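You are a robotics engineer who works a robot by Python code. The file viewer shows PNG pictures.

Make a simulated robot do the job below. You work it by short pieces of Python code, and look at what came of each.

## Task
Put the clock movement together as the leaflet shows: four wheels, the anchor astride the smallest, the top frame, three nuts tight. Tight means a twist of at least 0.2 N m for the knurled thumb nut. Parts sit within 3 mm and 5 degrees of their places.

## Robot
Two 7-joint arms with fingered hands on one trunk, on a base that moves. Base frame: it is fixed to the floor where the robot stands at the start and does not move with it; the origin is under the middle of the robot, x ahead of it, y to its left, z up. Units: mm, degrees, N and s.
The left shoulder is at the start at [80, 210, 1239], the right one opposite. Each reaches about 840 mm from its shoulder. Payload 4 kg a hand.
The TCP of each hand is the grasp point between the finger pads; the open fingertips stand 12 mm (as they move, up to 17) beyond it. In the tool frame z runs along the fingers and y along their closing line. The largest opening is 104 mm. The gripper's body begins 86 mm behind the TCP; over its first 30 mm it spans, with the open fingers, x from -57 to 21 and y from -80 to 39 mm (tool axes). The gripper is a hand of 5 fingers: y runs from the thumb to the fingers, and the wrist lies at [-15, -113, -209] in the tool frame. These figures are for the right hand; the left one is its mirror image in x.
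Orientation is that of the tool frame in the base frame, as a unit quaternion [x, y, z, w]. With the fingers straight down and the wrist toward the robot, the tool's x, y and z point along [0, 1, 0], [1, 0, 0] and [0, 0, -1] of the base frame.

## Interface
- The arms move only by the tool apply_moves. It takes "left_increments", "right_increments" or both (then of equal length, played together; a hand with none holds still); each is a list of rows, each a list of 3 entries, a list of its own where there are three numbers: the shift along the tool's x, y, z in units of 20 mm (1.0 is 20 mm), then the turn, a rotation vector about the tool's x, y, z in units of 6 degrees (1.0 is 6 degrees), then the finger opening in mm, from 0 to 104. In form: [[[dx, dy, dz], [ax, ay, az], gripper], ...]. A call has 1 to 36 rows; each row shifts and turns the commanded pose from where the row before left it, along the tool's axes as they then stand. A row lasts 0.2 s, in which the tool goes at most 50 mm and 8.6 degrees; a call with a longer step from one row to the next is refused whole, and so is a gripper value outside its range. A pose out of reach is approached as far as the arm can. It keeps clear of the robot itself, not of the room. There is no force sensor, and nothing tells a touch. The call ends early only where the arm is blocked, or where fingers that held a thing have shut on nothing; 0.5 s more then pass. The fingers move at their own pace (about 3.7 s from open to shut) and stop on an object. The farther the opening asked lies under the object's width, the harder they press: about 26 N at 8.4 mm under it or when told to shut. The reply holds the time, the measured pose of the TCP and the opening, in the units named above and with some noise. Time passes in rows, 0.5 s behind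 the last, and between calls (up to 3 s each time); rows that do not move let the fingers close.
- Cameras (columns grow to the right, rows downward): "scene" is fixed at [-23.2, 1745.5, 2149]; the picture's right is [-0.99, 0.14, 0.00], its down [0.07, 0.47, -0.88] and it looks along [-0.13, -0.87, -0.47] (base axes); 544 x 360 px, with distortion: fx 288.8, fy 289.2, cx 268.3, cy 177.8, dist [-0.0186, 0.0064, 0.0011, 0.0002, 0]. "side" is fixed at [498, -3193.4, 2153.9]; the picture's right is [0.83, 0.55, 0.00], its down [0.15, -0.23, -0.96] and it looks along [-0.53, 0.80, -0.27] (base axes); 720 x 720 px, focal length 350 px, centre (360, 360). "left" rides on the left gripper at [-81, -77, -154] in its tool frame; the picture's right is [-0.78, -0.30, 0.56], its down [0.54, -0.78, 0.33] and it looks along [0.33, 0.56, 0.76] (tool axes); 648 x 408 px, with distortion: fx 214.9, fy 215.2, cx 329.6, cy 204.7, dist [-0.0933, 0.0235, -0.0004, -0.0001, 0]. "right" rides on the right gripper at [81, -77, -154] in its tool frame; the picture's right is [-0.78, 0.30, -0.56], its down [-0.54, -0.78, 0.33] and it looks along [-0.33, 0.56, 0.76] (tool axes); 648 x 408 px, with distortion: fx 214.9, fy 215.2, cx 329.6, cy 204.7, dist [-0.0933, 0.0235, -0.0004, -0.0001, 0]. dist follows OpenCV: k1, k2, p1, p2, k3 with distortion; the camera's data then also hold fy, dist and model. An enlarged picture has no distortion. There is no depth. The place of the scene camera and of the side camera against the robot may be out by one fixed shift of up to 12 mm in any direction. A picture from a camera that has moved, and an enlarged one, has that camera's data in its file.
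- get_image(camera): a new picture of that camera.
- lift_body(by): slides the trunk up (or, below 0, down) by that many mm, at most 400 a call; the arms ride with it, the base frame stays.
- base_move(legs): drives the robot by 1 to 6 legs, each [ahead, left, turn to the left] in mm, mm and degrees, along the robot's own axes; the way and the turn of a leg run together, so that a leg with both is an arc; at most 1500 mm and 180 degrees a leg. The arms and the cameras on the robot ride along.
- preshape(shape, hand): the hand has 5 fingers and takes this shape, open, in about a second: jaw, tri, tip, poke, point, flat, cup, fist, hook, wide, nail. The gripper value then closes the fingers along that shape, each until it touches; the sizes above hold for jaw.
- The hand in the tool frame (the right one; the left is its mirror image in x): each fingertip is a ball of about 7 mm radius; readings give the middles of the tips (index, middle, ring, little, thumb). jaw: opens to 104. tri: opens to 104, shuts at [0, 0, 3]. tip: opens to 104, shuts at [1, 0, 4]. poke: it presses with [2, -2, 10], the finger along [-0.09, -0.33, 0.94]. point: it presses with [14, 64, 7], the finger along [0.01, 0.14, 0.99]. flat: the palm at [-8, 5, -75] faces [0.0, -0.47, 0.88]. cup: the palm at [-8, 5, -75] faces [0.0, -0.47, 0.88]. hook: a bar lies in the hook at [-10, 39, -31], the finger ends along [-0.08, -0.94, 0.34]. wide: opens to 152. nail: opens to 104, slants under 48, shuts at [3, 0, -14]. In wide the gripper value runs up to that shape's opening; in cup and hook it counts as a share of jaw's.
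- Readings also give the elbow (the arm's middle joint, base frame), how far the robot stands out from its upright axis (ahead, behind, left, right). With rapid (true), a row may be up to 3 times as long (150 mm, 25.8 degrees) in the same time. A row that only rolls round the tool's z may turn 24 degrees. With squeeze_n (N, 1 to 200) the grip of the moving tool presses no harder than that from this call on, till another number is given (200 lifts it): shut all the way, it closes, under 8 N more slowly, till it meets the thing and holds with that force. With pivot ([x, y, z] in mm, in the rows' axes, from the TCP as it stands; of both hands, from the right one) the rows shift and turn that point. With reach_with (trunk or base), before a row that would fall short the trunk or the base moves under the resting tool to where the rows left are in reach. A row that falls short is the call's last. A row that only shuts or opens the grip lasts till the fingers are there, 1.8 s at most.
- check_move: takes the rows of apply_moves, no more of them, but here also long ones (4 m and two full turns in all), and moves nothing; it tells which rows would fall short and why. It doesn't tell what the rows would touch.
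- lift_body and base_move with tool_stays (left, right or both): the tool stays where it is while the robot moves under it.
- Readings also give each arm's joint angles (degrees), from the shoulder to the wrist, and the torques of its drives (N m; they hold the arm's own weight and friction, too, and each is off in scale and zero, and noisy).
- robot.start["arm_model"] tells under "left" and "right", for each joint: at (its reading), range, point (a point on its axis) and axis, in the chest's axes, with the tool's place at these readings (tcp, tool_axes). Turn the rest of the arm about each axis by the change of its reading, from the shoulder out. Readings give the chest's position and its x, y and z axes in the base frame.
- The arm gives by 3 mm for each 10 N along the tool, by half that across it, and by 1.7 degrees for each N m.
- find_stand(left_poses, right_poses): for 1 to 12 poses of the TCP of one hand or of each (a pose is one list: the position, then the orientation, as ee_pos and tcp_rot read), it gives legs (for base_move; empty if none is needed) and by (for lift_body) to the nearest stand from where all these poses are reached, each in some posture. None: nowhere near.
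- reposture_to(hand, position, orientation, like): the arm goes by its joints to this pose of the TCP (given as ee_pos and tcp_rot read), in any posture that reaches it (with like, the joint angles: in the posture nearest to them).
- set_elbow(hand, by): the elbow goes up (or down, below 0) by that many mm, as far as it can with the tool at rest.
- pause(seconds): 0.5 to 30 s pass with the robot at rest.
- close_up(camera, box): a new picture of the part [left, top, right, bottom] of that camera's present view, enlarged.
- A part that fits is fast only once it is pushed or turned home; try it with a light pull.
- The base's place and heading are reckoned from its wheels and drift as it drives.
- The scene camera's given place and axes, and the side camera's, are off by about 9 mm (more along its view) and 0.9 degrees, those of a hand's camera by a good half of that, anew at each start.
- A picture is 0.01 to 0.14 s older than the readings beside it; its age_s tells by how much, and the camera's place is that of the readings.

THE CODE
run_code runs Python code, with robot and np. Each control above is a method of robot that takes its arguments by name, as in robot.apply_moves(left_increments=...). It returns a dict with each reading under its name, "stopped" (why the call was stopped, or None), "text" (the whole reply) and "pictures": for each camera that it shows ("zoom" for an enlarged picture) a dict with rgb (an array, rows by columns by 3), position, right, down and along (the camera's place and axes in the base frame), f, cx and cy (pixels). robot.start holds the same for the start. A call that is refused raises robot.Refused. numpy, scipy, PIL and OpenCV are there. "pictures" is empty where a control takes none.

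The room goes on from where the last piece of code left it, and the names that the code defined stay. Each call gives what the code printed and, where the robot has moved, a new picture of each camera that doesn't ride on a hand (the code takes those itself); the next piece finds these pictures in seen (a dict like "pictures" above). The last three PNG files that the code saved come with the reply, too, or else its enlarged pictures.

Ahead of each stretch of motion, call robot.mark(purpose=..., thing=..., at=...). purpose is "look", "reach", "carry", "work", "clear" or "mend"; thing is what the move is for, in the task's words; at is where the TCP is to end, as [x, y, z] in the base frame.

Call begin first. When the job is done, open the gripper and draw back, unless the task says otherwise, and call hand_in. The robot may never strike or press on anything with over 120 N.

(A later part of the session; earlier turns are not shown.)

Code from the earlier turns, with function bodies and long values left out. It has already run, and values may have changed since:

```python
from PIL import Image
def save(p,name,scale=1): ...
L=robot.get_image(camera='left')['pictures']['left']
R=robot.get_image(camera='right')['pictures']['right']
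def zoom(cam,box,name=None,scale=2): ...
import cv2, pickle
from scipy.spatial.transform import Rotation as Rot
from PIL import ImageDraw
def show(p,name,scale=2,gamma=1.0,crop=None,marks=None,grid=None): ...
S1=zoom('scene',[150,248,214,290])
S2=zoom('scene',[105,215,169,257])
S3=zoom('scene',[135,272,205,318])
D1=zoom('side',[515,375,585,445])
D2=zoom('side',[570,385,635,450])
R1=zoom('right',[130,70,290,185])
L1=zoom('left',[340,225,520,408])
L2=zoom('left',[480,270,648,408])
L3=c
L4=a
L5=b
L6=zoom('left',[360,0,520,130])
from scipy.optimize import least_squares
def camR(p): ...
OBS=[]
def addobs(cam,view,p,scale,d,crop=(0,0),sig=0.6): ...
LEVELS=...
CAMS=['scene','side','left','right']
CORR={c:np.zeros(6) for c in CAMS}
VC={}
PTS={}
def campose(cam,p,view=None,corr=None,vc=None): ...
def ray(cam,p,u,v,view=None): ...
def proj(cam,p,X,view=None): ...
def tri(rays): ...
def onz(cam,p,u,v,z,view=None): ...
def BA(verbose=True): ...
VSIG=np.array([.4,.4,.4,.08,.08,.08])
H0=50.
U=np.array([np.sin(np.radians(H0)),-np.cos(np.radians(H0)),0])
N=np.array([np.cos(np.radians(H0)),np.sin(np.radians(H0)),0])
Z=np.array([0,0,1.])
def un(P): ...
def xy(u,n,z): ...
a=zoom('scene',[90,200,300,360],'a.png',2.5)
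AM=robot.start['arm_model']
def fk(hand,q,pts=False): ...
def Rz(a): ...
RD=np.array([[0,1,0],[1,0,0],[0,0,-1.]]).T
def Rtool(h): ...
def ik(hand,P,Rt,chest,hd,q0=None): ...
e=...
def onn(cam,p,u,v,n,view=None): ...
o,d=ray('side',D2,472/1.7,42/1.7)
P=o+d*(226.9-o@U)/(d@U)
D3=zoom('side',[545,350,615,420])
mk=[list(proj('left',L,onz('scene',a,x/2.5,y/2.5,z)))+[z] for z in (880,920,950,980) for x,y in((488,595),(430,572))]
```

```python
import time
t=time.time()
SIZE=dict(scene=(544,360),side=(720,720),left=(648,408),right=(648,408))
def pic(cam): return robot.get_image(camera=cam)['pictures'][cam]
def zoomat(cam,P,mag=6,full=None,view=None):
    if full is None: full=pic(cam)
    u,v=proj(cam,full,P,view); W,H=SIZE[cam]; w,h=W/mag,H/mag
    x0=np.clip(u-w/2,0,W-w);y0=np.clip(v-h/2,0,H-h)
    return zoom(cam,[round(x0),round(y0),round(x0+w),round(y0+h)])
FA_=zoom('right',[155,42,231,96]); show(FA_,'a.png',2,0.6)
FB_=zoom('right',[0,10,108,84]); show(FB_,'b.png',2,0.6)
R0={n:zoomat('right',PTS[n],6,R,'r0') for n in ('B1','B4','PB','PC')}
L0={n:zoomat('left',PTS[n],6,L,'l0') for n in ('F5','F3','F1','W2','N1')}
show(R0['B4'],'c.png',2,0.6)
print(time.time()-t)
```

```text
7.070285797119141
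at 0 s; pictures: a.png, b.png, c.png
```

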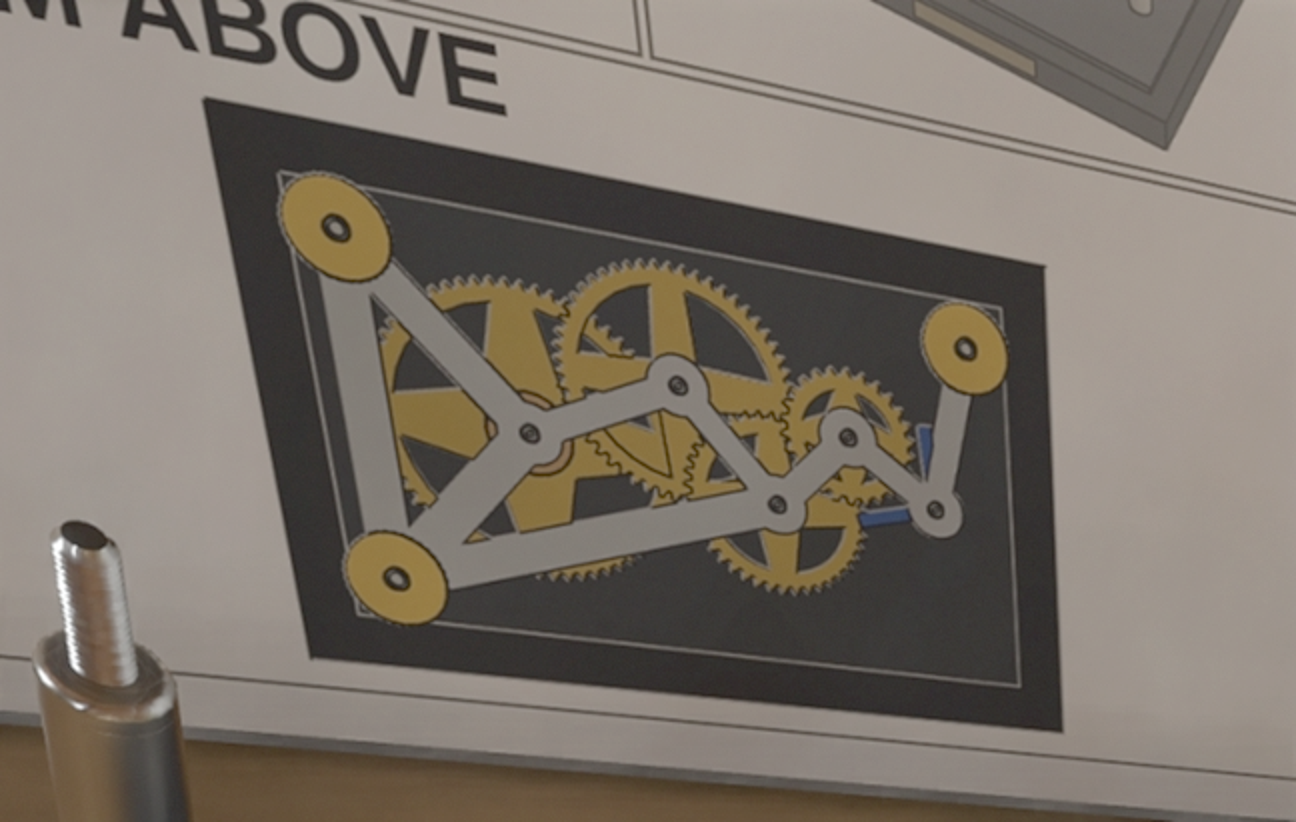

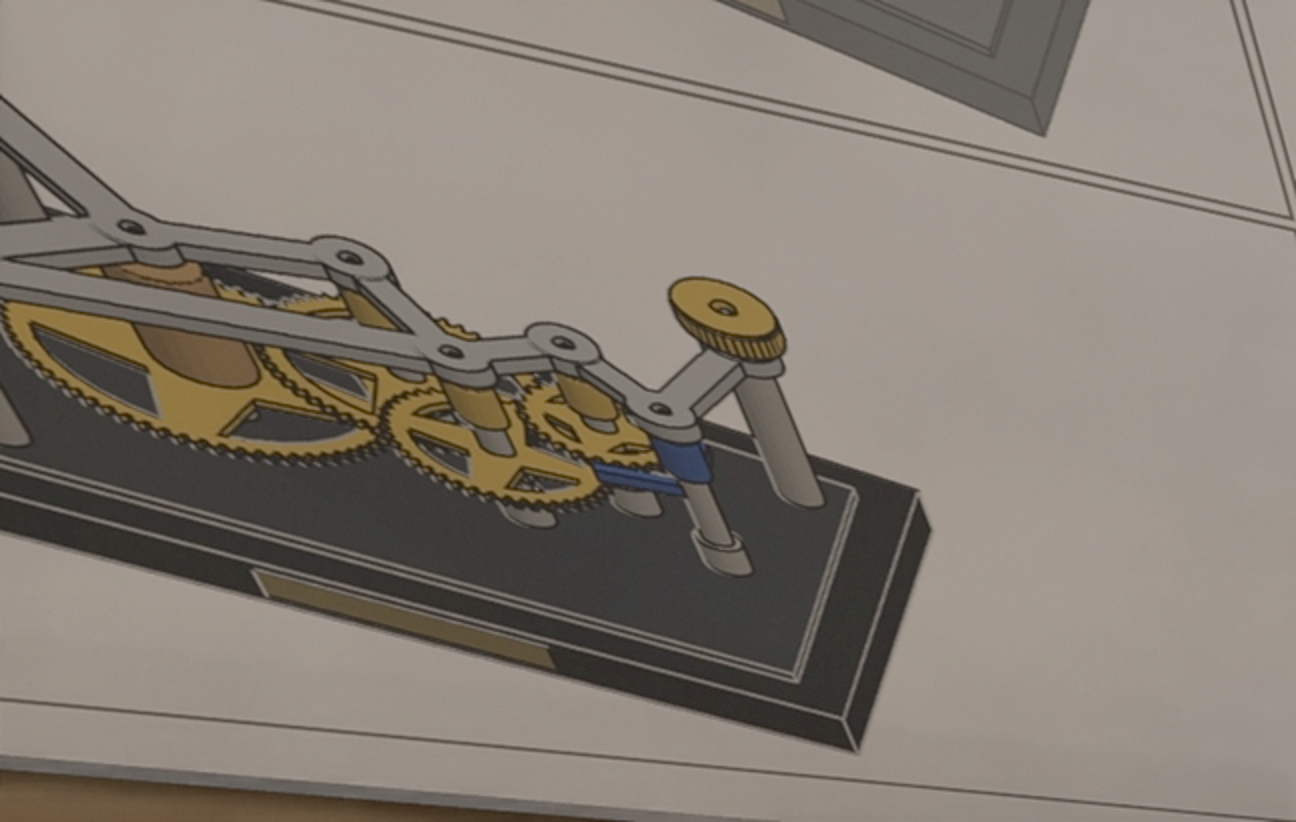

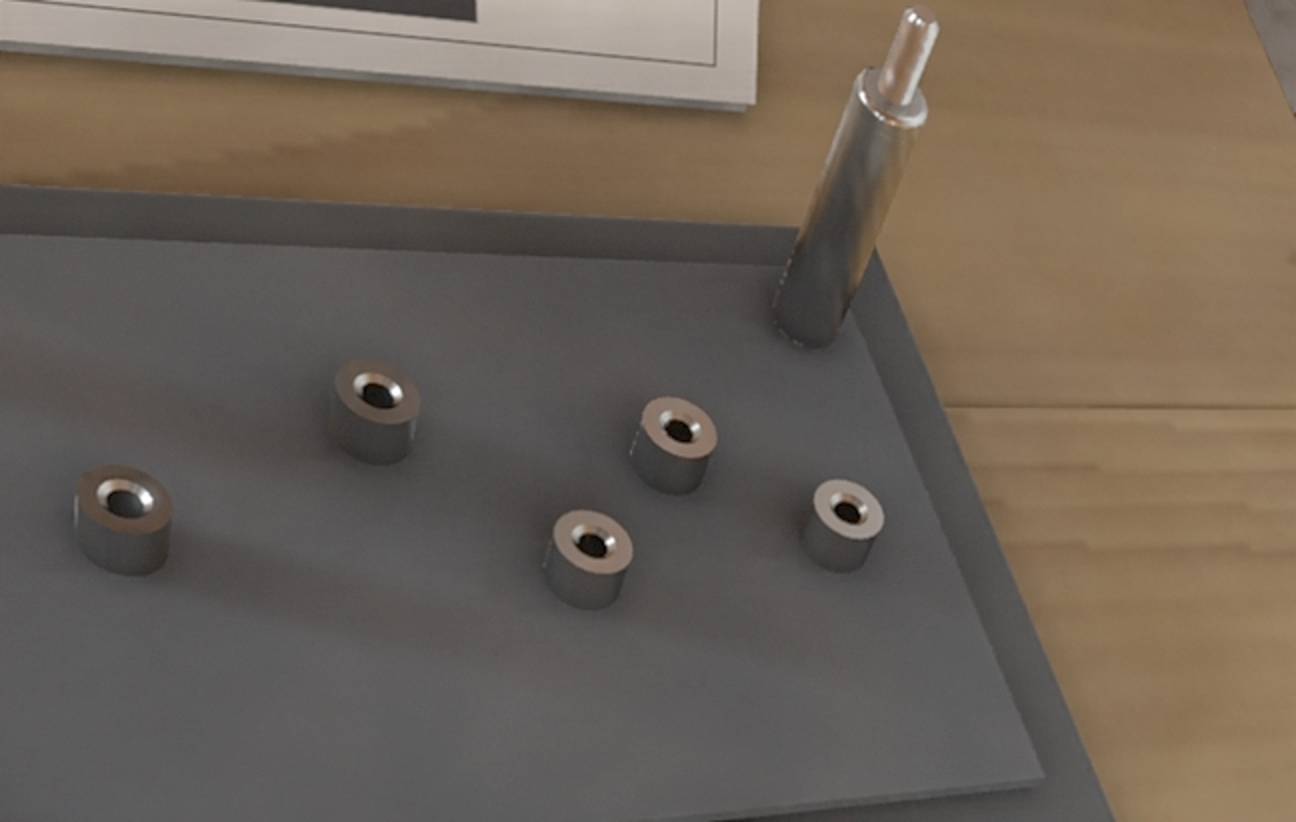

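```python
src=np.array([(530,433),(677,385),(777,504),(848,436),(936,509),(397,578),(336,227),(965,349)],float)
dst=np.array([un(PTS[n])[:2] for n in ('B1','B2','B3','B4','B5','PA','PB','PC')])
Hm,_=cv2.findHomography(src,dst); pr=cv2.perspectiveTransform(src[None],Hm)[0]; print('res',(pr-dst).round(2).tolist())
arms=cv2.perspectiveTransform(np.array([[(926,425),(860,520)]],float),Hm)[0]-dst[4]
print('arms',arms,np.degrees(np.arctan2(arms[:,1],arms[:,0])),'B4 dir',np.degrees(np.arctan2(*(dst[3]-dst[4])[::-1])))
# ortho side-views on the vertical plane through an axis
def sideview(cam,p,P,view=None,zr=(785,900),w=30,s=7,gamma=.6):
    o,_=campose(cam,p,view); d=P-o; d[2]=0; d/=np.linalg.norm(d); r=np.array([d[1],-d[0],0])
    xs=np.arange(-w,w,1/s); zs=np.arange(zr[1],zr[0],-1/s)
    X=np.array([P[0],P[1],0])+xs[None,:,None]*r+zs[:,None,None]*Z
    uv=proj(cam,p,X.reshape(-1,3),view).reshape(len(zs),len(xs),2).astype(np.float32)
    im=cv2.remap(p['rgb'],uv[...,0],uv[...,1],cv2.INTER_CUBIC); im=((im/255.)**gamma*255).astype(np.uint8)
    I=Image.fromarray(im);dr=ImageDraw.Draw(I)
    for z in range(int(zr[0]//5*5+5),int(zr[1]),5):
        y=(zr[1]-z)*s; dr.line([0,y,12,y],fill=(255,255,0)); dr.text((14,y-5),str(z),fill=(255,255,0)); dr.point([(w*s,y),(w*s+1,y),(w*s-1,y)],fill=(255,0,0))
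    return np.array(I)
Image.fromarray(np.hstack([sideview('side',D1,PTS['AN'],w=25),sideview('side',D1,PTS['W4'],w=28),sideview('side',D1,PTS['W2'],w=25),sideview('side',D2,PTS['PA'],w=15),sideview('side',D2,PTS['B5'],w=15)])).save('a.png')
Image.fromarray(np.hstack([sideview('scene',S1,PTS['W1'],w=50),sideview('scene',S1,PTS['W3'],w=35),sideview('scene',S1,PTS['AN'],w=28)])).save('b.png')
```

```text
res [[-0.18, -0.21], [-0.19, -0.28], [-0.1, 0.07], [0.06, 0.23], [0.12, 0.27], [0.12, -0.08], [0.13, 0.29], [0.05, -0.29]]
arms [[ -1.22  25.79]
 [-24.44  -6.57]] [  92.71 -164.95] B4 dir 144.614995160852
at 0 s; pictures: a.png, b.png
```

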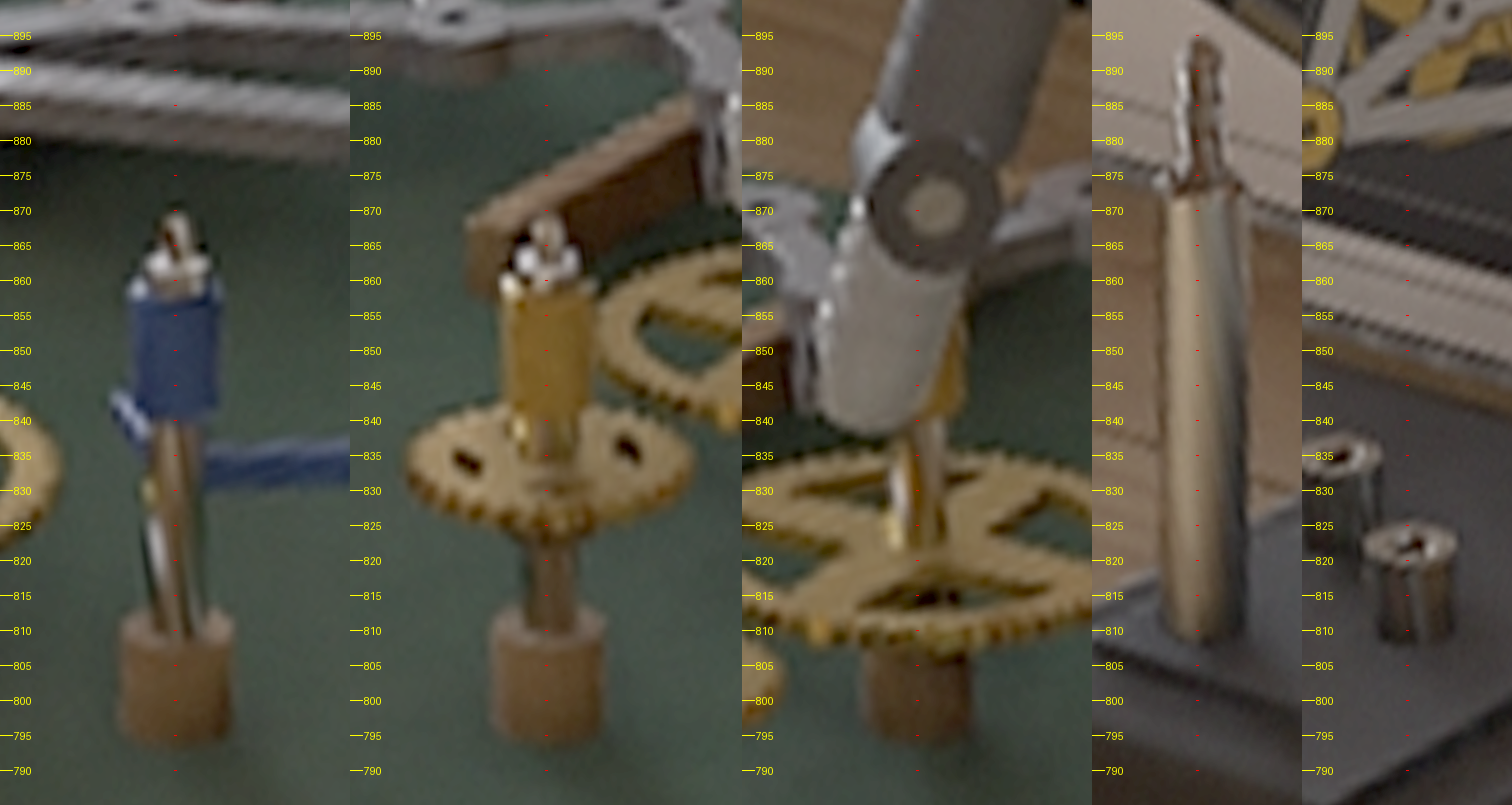

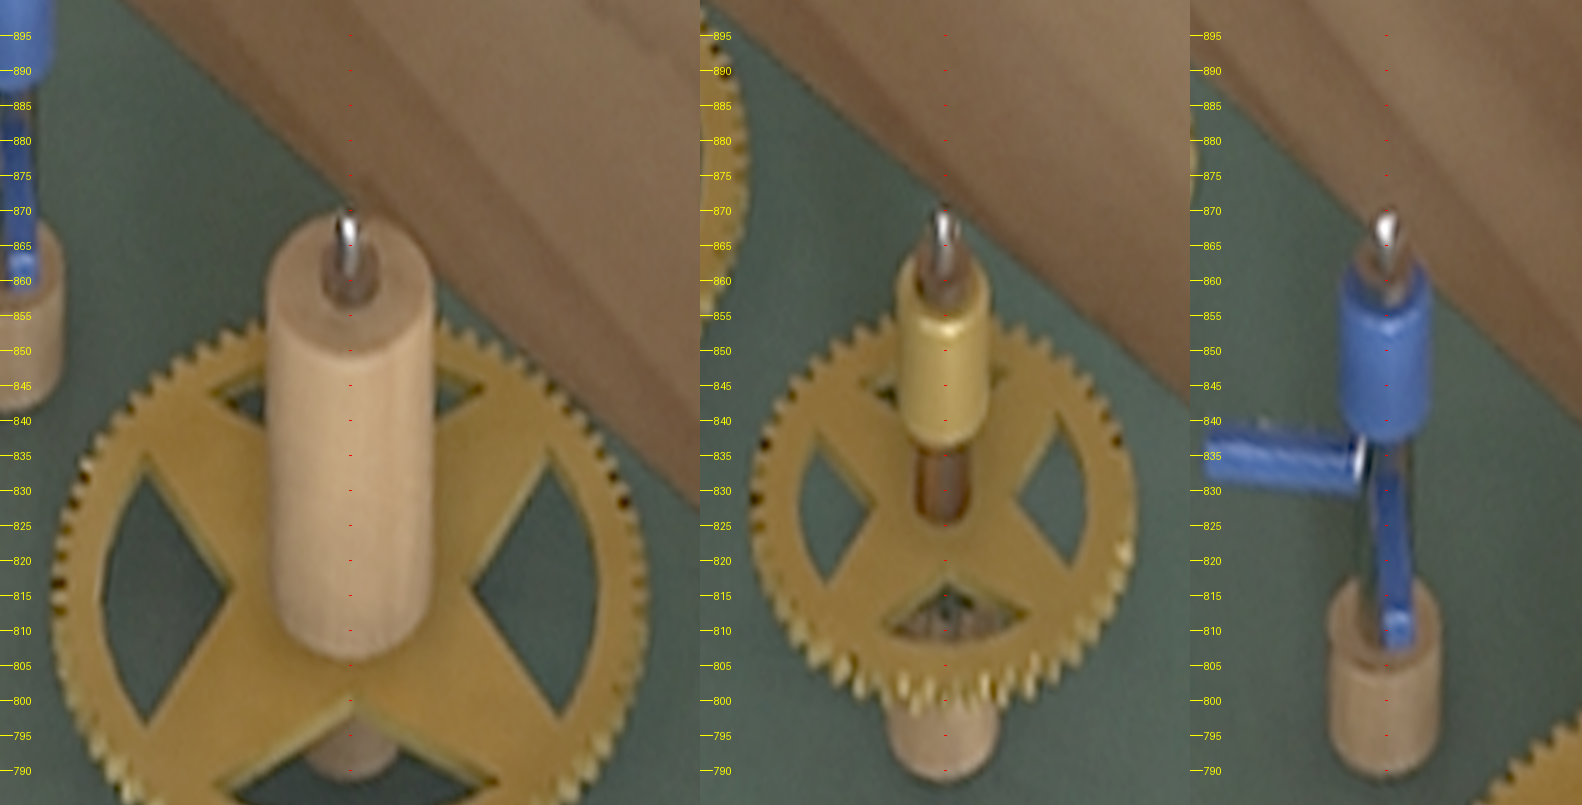

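```python
robot.mark(purpose='reach',thing='largest wheel',at=[float(PTS['W1'][0]),float(PTS['W1'][1]),853.])
r=robot.base_move(legs=[[22,-47,50]]); print(r['text']); ST=r
Rf=pic('right'); Lf=pic('left'); show(Rf,'a.png',2,.7); show(Lf,'b.png',1.5,.7)
print({k:v for k,v in pic('scene').items() if k!='rgb'})
```

```text
clock: 2.7
left_ee_pos: [-70.0, 645.0, 947.6]
left_tcp_rot: [0.357, 0.934, -0.002, 0.001]
left_opening: 103.4
left_shape: jaw
left_fingertips: [[-6.0, 58.2, 2.8], [10.9, 59.6, 4.1], [27.6, 59.7, 0.2], [43.7, 56.9, -19.1], [0.5, -59.3, 2.3]]
left_joint angles: [69.9, 38.6, -21.4, 83.8, 40.5, -91.4, -38.1]
left_joint torques: [-0.42, 11.41, 1.91, 5.31, 0.48, 0.66, 0.04]
left_elbow: [-151.1, 316.2, 988.6]
right_ee_pos: [519.4, 209.6, 1058.1]
right_tcp_rot: [0.359, 0.933, -0.002, 0.0]
right_opening: 103.7
right_shape: jaw
right_fingertips: [[5.4, 57.9, 3.1], [-10.7, 59.1, 3.8], [-28.3, 58.7, 0.1], [-42.5, 56.7, -18.4], [0.7, -58.2, 1.8]]
right_joint angles: [3.1, 39.9, -3.8, 111.2, 2.2, -114.0, 2.2]
right_joint torques: [-0.36, 9.31, 0.22, 4.29, 0.03, 0.86, -0.03]
right_elbow: [373.9, 9.8, 997.2]
trunk travel left (down, up): [-614.0, 226.0]
robot x, y, heading: [39.4, -34.2, 48.0]
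stands out: [577.0, 270.0, 599.0, 278.0]
chest position: [41.7, -28.2, 1238.7]
chest axes: [[0.669, 0.7433, -0.0025], [-0.7433, 0.669, -0.0004], [0.0014, 0.0022, 1.0]]
{'position': array([ -23. , 1745.4, 2149. ]), 'right': array([-0.99,  0.14,  0.  ]), 'down': array([ 0.07,  0.47, -0.88]), 'along': array([-0.13, -0.87, -0.47]), 'f': 288.8, 'cx': 268.3, 'cy': 177.8, 'fy': 289.2, 'dist': array([-0.02,  0.01,  0.  ,  0.  ,  0.  ]), 'model': 'radial', 'age_s': 0.022}
at 3 s; pictures: scene, side, a.png, b.png
```

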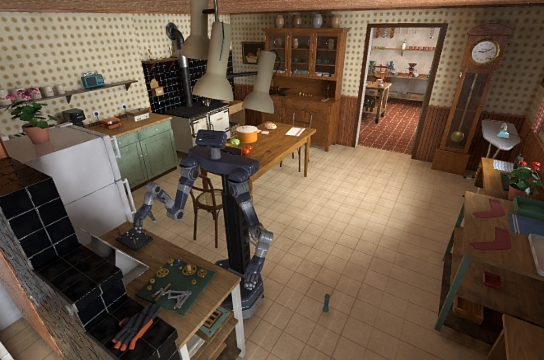

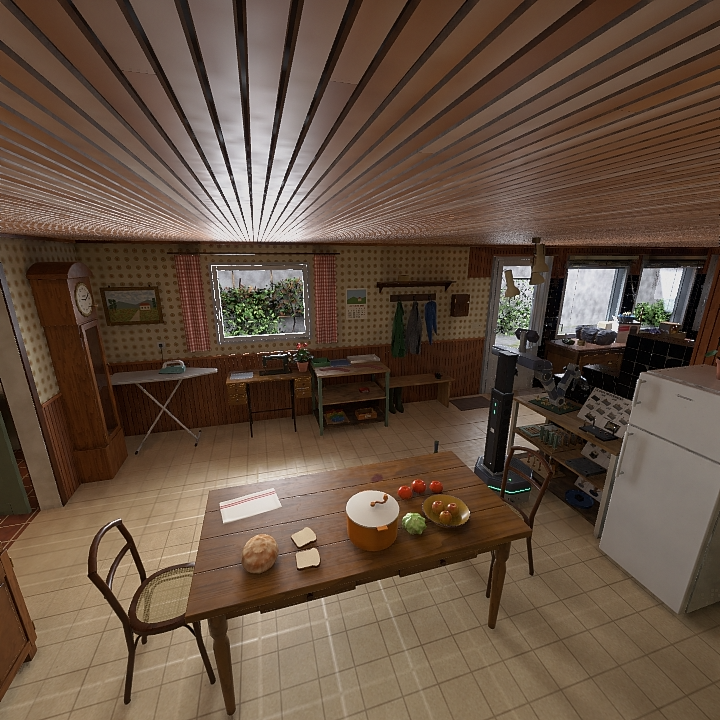

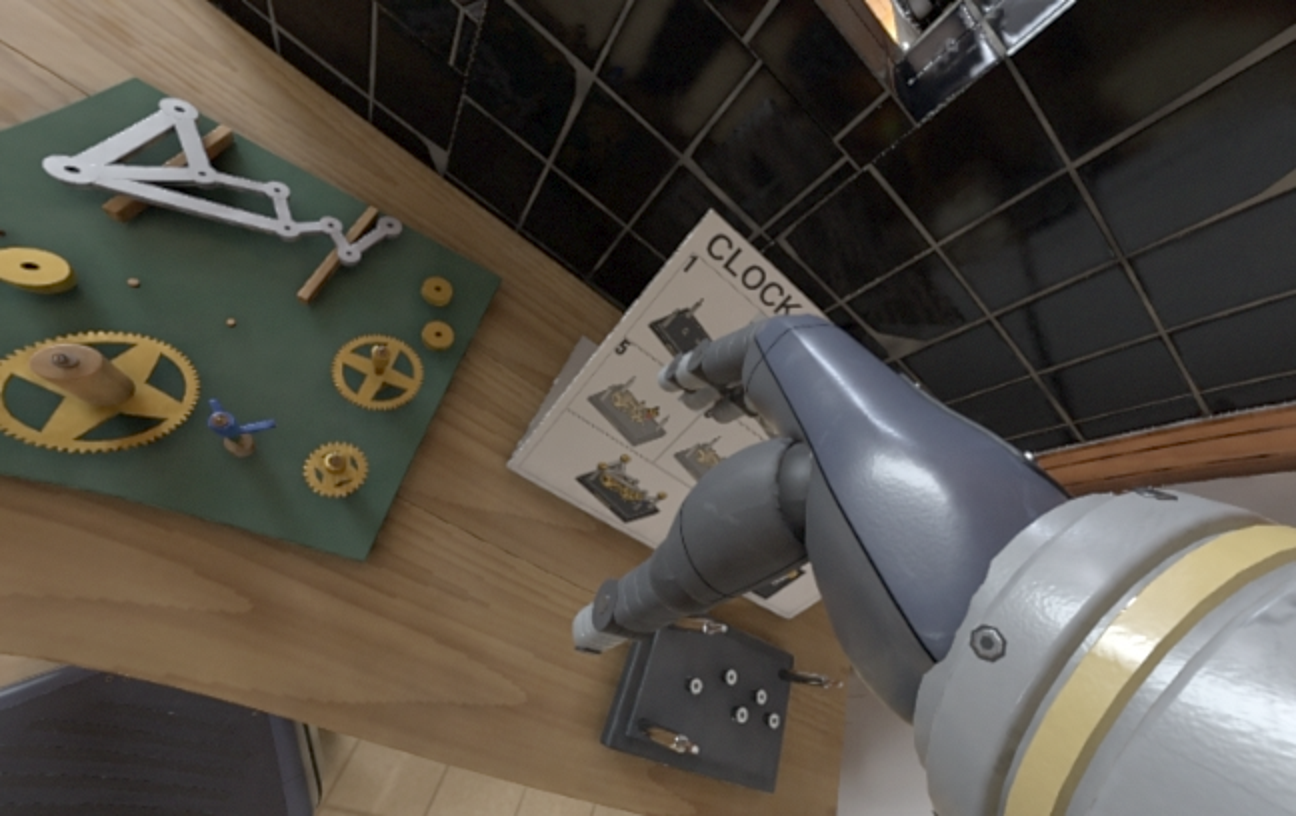

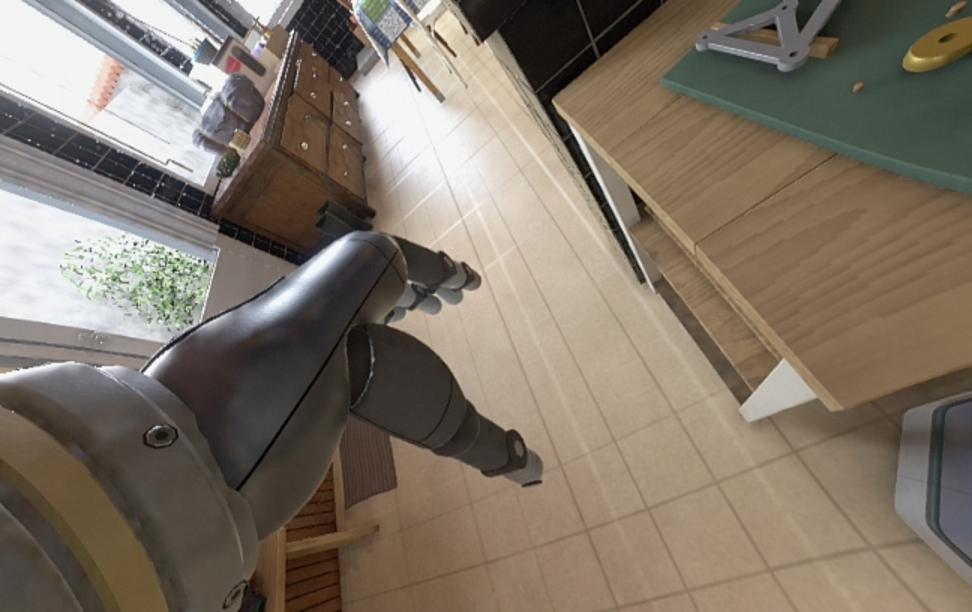

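```python
from scipy import ndimage as ndi
from scipy.optimize import minimize
def ortho(cam,p,P,half,s=10,view=None,A=None,B=None):
    A=U if A is None else A; B=N if B is None else B
    xs=(np.arange(int(2*half*s))+.5)/s-half
    X=P+xs[None,:,None]*A-xs[:,None,None]*B
    uv=proj(cam,p,X.reshape(-1,3),view).reshape(len(xs),len(xs),2).astype(np.float32)
    return cv2.remap(p['rgb'],uv[...,0],uv[...,1],cv2.INTER_CUBIC,borderMode=cv2.BORDER_REPLICATE)
def findcirc(cam,p,P,radii,search=4,view=None,s=10,A=None,B=None,scal=(.94,1.06)):
    A=U if A is None else A; B=N if B is None else B
    half=max(radii)+search+2
    im=ortho(cam,p,P,half,s,view,A,B)
    g=np.sqrt(im.astype(np.float32)/255)
    gx=ndi.gaussian_filter(g,(1.5,1.5,0),order=(0,1,0)); gy=ndi.gaussian_filter(g,(1.5,1.5,0),order=(1,0,0))
    Jxx=(gx*gx).sum(2);Jyy=(gy*gy).sum(2);Jxy=(gx*gy).sum(2); m=Jxx+Jyy; c=np.percentile(m,80)
    a2=(Jxx-Jyy)/(m+1e-12); b2=2*Jxy/(m+1e-12); w=np.log1p(m/c)
    a2*=w;b2*=w
    th=np.linspace(0,2*np.pi,90,endpoint=False)
    def score(cx,cy,k):
        t=0
        for r in radii:
            x=(half+np.asarray(cx)[...,None]+k*r*np.cos(th))*s-.5; y=(half+np.asarray(cy)[...,None]+k*r*np.sin(th))*s-.5
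            t=t+(ndi.map_coordinates(a2,[y,x],order=1)*np.cos(2*th)+ndi.map_coordinates(b2,[y,x],order=1)*np.sin(2*th)).mean(-1)
        return t/len(radii)
    gs=np.arange(-search,search+.01,.2); CX,CY=np.meshgrid(gs,gs); best=None
    for k in np.linspace(scal[0],scal[1],7):
        sc=score(CX,CY,k); i=np.argmax(sc)
        if best is None or sc.flat[i]>best[0]: best=(sc.flat[i],CX.flat[i],CY.flat[i],k)
    x0=np.array(best[1:]); o=minimize(lambda x:-score(*x),x0,method='Nelder-Mead',options=dict(initial_simplex=np.vstack([x0,x0+np.diag([.1,.1,.01])]),xatol=.003,fatol=1e-4))
    cx,cy,k=o.x
    vis=((im/255.)**.6*255).astype(np.uint8).copy()
    for r in radii:
        for t in th[::3]: cv2.circle(vis,(int((half+cx+k*r*np.cos(t))*s),int((half+cy+k*r*np.sin(t))*s)),1,(255,0,0),-1)
    return P+cx*A-cy*B,k,-o.fun,vis
def montage(tiles,name,w=200,cols=7):
    rows=(len(tiles)+cols-1)//cols; I=Image.new('RGB',(min(cols,len(tiles))*w,rows*w)); d=ImageDraw.Draw(I)
    for i,(n,t) in enumerate(tiles):
        I.paste(Image.fromarray(t).resize((w,w),Image.LANCZOS),(i%cols*w,i//cols*w)); d.text((i%cols*w+2,i//cols*w+2),n,fill=(0,255,255))
    I.save(name)
RAD={**{n:[6.25,3.4] for n in('B1','B2','B3','B4','B5')},**{n:[14,3.2] for n in('N1','N2','N3')},**{n:[9,2.5] for n in('F1','F2','F3','F4','F5')},**{n:[11,3.3] for n in('FA','FB','FC')},**{'s'+n:[4] for n in('W1','W2','W3','W4','AN')}}
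for n in('W1','W2','W3','W4','AN'): PTS['s'+n]=PTS[n]-[0,0,6.3]
LEVELS.append(['s'+n for n in('W1','W2','W3','W4','AN')])
ZP={}
def grab(cam,view,names,mag=6):
    full=pic(cam); W,H=SIZE[cam]; ZP.setdefault(view,{})
    for n in names:
        o,Rm=campose(cam,full,view); q=(PTS[n]-o)@Rm
        if q[2]<20 or np.hypot(*q[:2])/q[2]>2.0: continue
        u,v=proj(cam,full,PTS[n],view)
        if not(6<u<W-6 and 6<v<H-6): continue
        for p in list(ZP[view].values()):
            uv=proj(cam,p,PTS[n]+np.array([[18,0,0],[-18,0,0],[0,18,0],[0,-18,0]]),view)
            if (uv>0).all() and (uv<p['rgb'].shape[1::-1]).all(): ZP[view][n]=p;break
        else: ZP[view][n]=zoomat(cam,PTS[n],mag,full,view)
def measure(cam,view,names,search=4,out='a.png'):
    M={};tiles=[]
    for n in names:
        if n not in ZP[view] or n not in RAD: continue
        p=ZP[view][n]; P,k,sc,vis=findcirc(cam,p,PTS[n],RAD[n],search,view)
        M[n]=(cam,view,{k:v for k,v in p.items() if k!='rgb'},n,*proj(cam,p,P,view),0.5); tiles.append((n,vis))
        print(n,un(P-PTS[n])[:2],round(k,3),round(sc,2),end=' | ')
    print(); montage(tiles,out); return M
def accept(M,skip=()):
    global OBS
    for n,o in M.items():
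        if n in skip: continue
        OBS=[q for q in OBS if not(q[1]==o[1] and q[3]==n)]; OBS.append(o)
ALL=list(RAD)+['PA','PB','PC']
grab('right','r1',ALL); M1=measure('right','r1',ALL,12)
```

```text
B1 [  9.47 -11.58] 1.038 1.67 | B2 [ 1.18 -7.62] 0.982 0.48 | B3 [ 0.36 -7.23] 1.038 0.46 | B4 [ 5.77 -8.66] 1.051 0.45 | B5 [-12.19   0.68] 1.089 0.89 | N1 [ 7.63 -6.6 ] 0.99 0.76 | N2 [ 9.81 -7.28] 1.012 0.76 | F1 [8.95 8.81] 1.057 0.91 | F2 [7.99 3.52] 1.019 0.86 | F3 [ 3.26 -1.89] 1.026 0.89 | F4 [ 8.31 -1.98] 1.02 0.97 | F5 [7.18 8.98] 0.962 0.69 | FA [11.78  1.01] 0.94 0.97 | FB [7.01 9.33] 0.953 0.86 | FC [ 7.   -3.12] 0.979 1.1 | sW1 [11.79  8.5 ] 1.002 1.29 | sW2 [  2.48 -11.39] 0.918 1.27 | sW4 [12.02 -2.05] 1.046 4.05 | sAN [11.61 -1.64] 0.947 2.15 |
at 3 s; pictures: a.png
```

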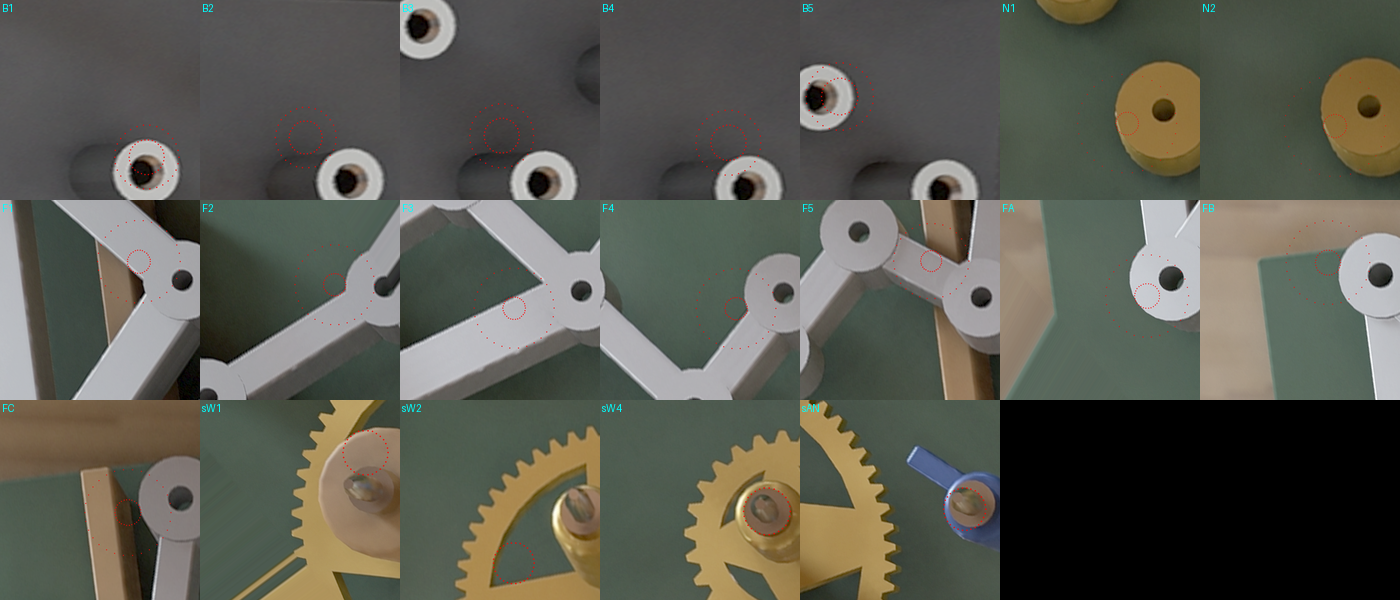

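```python
G0=Rz(-1.6); G0t=xy(-1.5,0.5,0)
def fixpic(p,cam):
    if cam in STATIC:
        p['position'],p['right'],p['down'],p['along']=[x.copy() for x in STATIC[cam]]
    return p
def tf(p):
    if p.get('tf'): return
    p['position']=G0@p['position']+G0t
    for k in('right','down','along'): p[k]=G0@p[k]
    p['tf']=True
for o in OBS: tf(o[2])
for p in [S1,S2,S3,D1,D2,R1,L1,L2,L3,L4,L5,L6,L,R]+list(R0.values())+list(L0.values()): tf(p)
STATIC={'scene':[S1[k] for k in('position','right','down','along')],'side':[D1[k] for k in('position','right','down','along')]}
for n in PTS: PTS[n]=G0@PTS[n]+G0t
H0=48.3
U=np.array([np.sin(np.radians(H0)),-np.cos(np.radians(H0)),0]);N=np.array([np.cos(np.radians(H0)),np.sin(np.radians(H0)),0])
def pic(cam): return fixpic(robot.get_image(camera=cam)['pictures'][cam],cam)
def zoom(cam,box,name=None,scale=2):
    r=robot.close_up(camera=cam,box=[int(b) for b in box]); p=fixpic(r['pictures']['zoom'],cam)
    if name: show(p,name,scale,.65)
    return p
def BA(verbose=True):
    global GG
    cnt={}
    for o in OBS: cnt.setdefault(o[3],set()).add(o[1])
    names=sorted(n for n in cnt if len(cnt[n])>1)
    obs=[o for o in OBS if o[3] in names]
    views=sorted({o[1] for o in obs if o[0] in('left','right')})
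    P0=[PTS[n] if n in PTS else tri([ray(o[0],o[2],o[4],o[5]) for o in obs if o[3]==n]) for n in names]
    x0=np.concatenate([np.concatenate([CORR[c] for c in CAMS]),np.zeros(6*len(views)),np.ravel(P0),np.zeros(3)])
    nv=24+6*len(views)
    Rs=np.array([camR(o[2]) for o in obs]); Os=np.array([o[2]['position'] for o in obs])
    ci=np.array([CAMS.index(o[0]) for o in obs]); vi=np.array([views.index(o[1]) if o[1] in views else len(views) for o in obs]); pi=np.array([names.index(o[3]) for o in obs])
    old=np.array([o[1] in('l0','r0') for o in obs])
    F=np.array([o[2]['f'] for o in obs]); UV=np.array([[o[4]-o[2]['cx'],o[5]-o[2]['cy']] for o in obs]); SG=np.array([o[6] for o in obs])
    pri=np.array([[12,12,16,.7,.7,.7]]*2+[[3.5,3.5,4.5,.35,.35,.35]]*2)
    def f(x):
        C=x[:24].reshape(4,6);V=np.vstack([x[24:nv].reshape(-1,6),np.zeros(6)]);P=x[nv:-3].reshape(-1,3); g=x[-3:]
        c=C[ci]+V[vi]; X=P[pi].copy(); X[old]=(X[old]-[g[0],g[1],0])@Rz(g[2])
        q=np.einsum('nij,ni->nj',Rs,X-Os)-c[:,:3]
        q=Rot.from_rotvec(np.radians(c[:,3:])).inv().apply(q)
        r=[((q[:,:2]/q[:,2:]*F[:,None]-UV)/SG[:,None]).ravel(),(C/pri).ravel(),(V[:-1]/VSIG).ravel(),g/[3,3,1]]
        for lv in LEVELS:
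            z=np.array([P[names.index(n),2] for n in lv if n in names])
            if len(z)>1: r.append((z-z.mean())/0.05)
        return np.concatenate(r)
    s=least_squares(f,x0,loss='soft_l1',f_scale=2,x_scale='jac')
    x=s.x; cov=np.linalg.inv(s.jac.T@s.jac); sd=np.sqrt(np.diag(cov)); GG=x[-3:]
    for i,c in enumerate(CAMS): CORR[c]=x[6*i:6*i+6]
    for i,v in enumerate(views): VC[v]=x[24+6*i:30+6*i].copy()
    for i,n in enumerate(names): PTS[n]=x[nv+3*i:nv+3*i+3]
    res=s.fun[:2*len(obs)].reshape(-1,2)
    print('rms',np.sqrt((res**2).mean()).round(2),[(o[1],o[3],r.round(1).tolist()) for o,r in zip(obs,res) if np.abs(r).max()>2.5],'G',GG)
    print('right',CORR['right'],sd[18:24])
    for v in views[-6:]: print(v,VC[v])
    for v in('l0','r0'):   # fold G into the view
        p=[o[2] for o in obs if o[1]==v][0]; Rm=camR(p)
        VC[v]=VC[v]+np.concatenate([Rm.T@(Rz(GG[2])@p['position']+[GG[0],GG[1],0]-p['position']),Rm.T@(Z*GG[2])])
    if verbose:
        for i,n in enumerate(names):
            if verbose is True or n in verbose: print(n,un(PTS[n]),sd[nv+3*i:nv+3*i+3])
for n in('B1','B2','B3','B4','B5'): RAD[n]=[6.6,3.4]
for n in('F1','F2','F3','F4','F5'): RAD[n]=[9,2.4]
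ZP['r1']={}
grab('right','r1',ALL); M1=measure('right','r1',ALL,5)
```

```text
B1 [-1.55 -1.33] 1.009 5.69 | B2 [-1.31 -1.86] 1.012 5.46 | B3 [-1.75 -1.67] 1.01 5.58 | B4 [-1.37 -2.02] 1.01 5.21 | B5 [-1.65 -2.02] 1.01 4.9 | N1 [ 1.35 -0.29] 0.965 4.83 | N2 [1.64 0.03] 0.965 4.3 | N3 [2.69 0.65] 0.961 5.61 | F1 [2.19 1.02] 1.002 3.83 | F2 [1.93 0.7 ] 0.995 5.71 | F3 [2.   0.46] 1.004 4.23 | F4 [1.72 0.63] 0.995 5.07 | F5 [1.67 0.34] 1.001 3.8 | FA [2.55 0.74] 0.945 7.1 | FB [2.21 1.29] 0.95 6.74 | FC [1.65 0.32] 0.956 4.34 | sW1 [0.94 0.69] 1.047 1.43 | sW2 [-1.25 -0.34] 0.958 1.39 | sW4 [-0.15  0.73] 1.05 1.79 | sAN [1.04 0.18] 1.048 3.31 |
at 3 s; pictures: a.png
```

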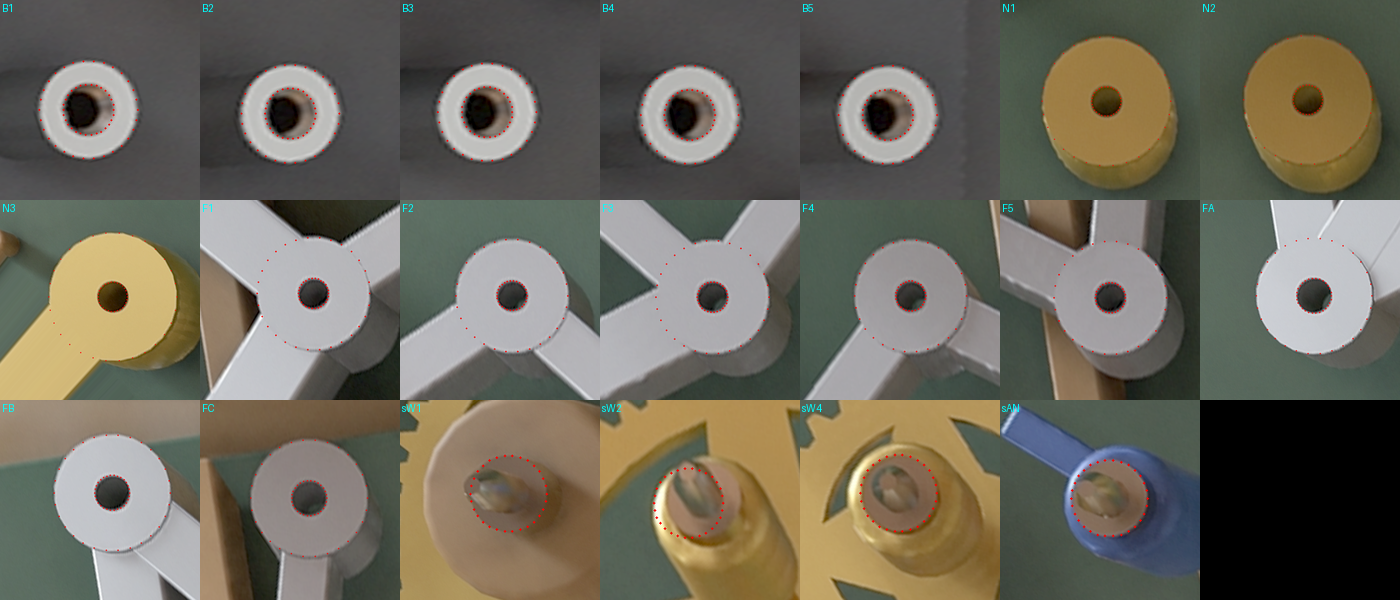

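```python
for n in('N1','N2','N3'): RAD[n]=[13.5,3.1]
for n in('FA','FB','FC'): RAD[n]=[10.45,3.15]
for n in('B1','B2','B3','B4','B5'): RAD[n]=[6.65,3.45]
for n in('W1','W2','W3','W4','AN'): RAD['s'+n]=[4.1]
accept(M1,skip=('sW2','sW1','sW4'))
ZP['r0']={**{n:R0['B4'] for n in('B1','B2','B3','B4','B5')}}
ZP['l0']={'F5':L0['F5'],'FC':L0['F5'],'F4':L0['F5'],'F3':L0['F3'],'F2':L0['F3'],'F1':L0['F1'],'FB':L1,'N1':L0['N1'],'N2':L0['N1'],'sW2':L0['W2'],'sW4':L4}
accept(measure('right','r0',ALL,2,'x1.png'))
Ml=measure('left','l0',ALL,2,'x2.png'); accept(Ml)
BA(False)
grab('left','l1',ALL); Ml1=measure('left','l1',ALL,6,'x3.png')
grab('scene','s',ALL); Ms=measure('scene','s',[n for n in ALL if n[0]!='s'],2,'x4.png')
```

```text
B1 [ 0.06 -0.02] 1.074 1.97 | B2 [ 0.42 -0.07] 1.042 2.34 | B3 [0.14 0.08] 1.002 2.46 | B4 [ 0.44 -0.01] 1.003 2.27 | B5 [0.46 0.06] 1.005 2.58 | 
N1 [-0.16 -0.14] 1.006 3.79 | N2 [-0.2  -0.07] 1.006 3.23 | F1 [-0.06 -0.4 ] 0.995 4.48 | F2 [-0.39 -0.52] 0.997 5.25 | F3 [-0.2  -0.44] 1.002 4.57 | F4 [-0.48 -0.34] 1.002 4.38 | F5 [-0.37 -0.32] 1.003 4.45 | FB [-0.12 -0.33] 0.993 3.5 | FC [-0.46 -0.39] 1.005 4.93 | sW2 [-2.01 -0.06] 1.003 0.97 | sW4 [-0.5   0.27] 1.02 1.15 | 
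rms 0.41 [] G [-0.05 -0.26 -0.16]
right [ 4.55 -2.12  2.3  -0.02 -0.   -0.13] [2.88 2.31 2.91 0.13 0.12 0.13]
l0 [ 0.    0.06  0.01 -0.02  0.    0.03]
r0 [-0.    0.01  0.09  0.01  0.02  0.01]
r1 [ 0.05 -0.04 -0.08 -0.01 -0.02 -0.01]
N3 [ 0.09 -0.73] 1.003 3.14 | FA [ 0.14 -0.75] 1.002 3.4 | FB [ 0.3 -0.8] 0.996 3.31 | 
B1 [-0.23  0.44] 0.999 0.87 | B2 [-0.2   0.52] 0.996 0.82 | B3 [-0.11  0.7 ] 0.992 0.83 | B4 [-0.27  0.53] 1.017 0.74 | B5 [-0.1   0.47] 1.002 0.77 | N1 [-0.59  0.09] 1.01 1.99 | N2 [-0.55 -0.07] 1.01 2.24 | N3 [-0.7  -0.05] 1.006 2.03 | F1 [-0.41 -0.22] 0.994 1.45 | F2 [-0.3  -0.19] 1.005 1.51 | F3 [-0.18 -0.27] 0.995 1.3 | F4 [-0.16 -0.13] 0.994 1.47 | F5 [-0.16 -0.26] 0.999 1.37 | FA [-0.57  0.  ] 0.991 1.93 | FB [-0.36 -0.25] 0.984 1.45 | FC [-0.25 -0.29] 1.0 1.67 |
at 3 s; pictures: x2.png, x3.png, x4.png
```

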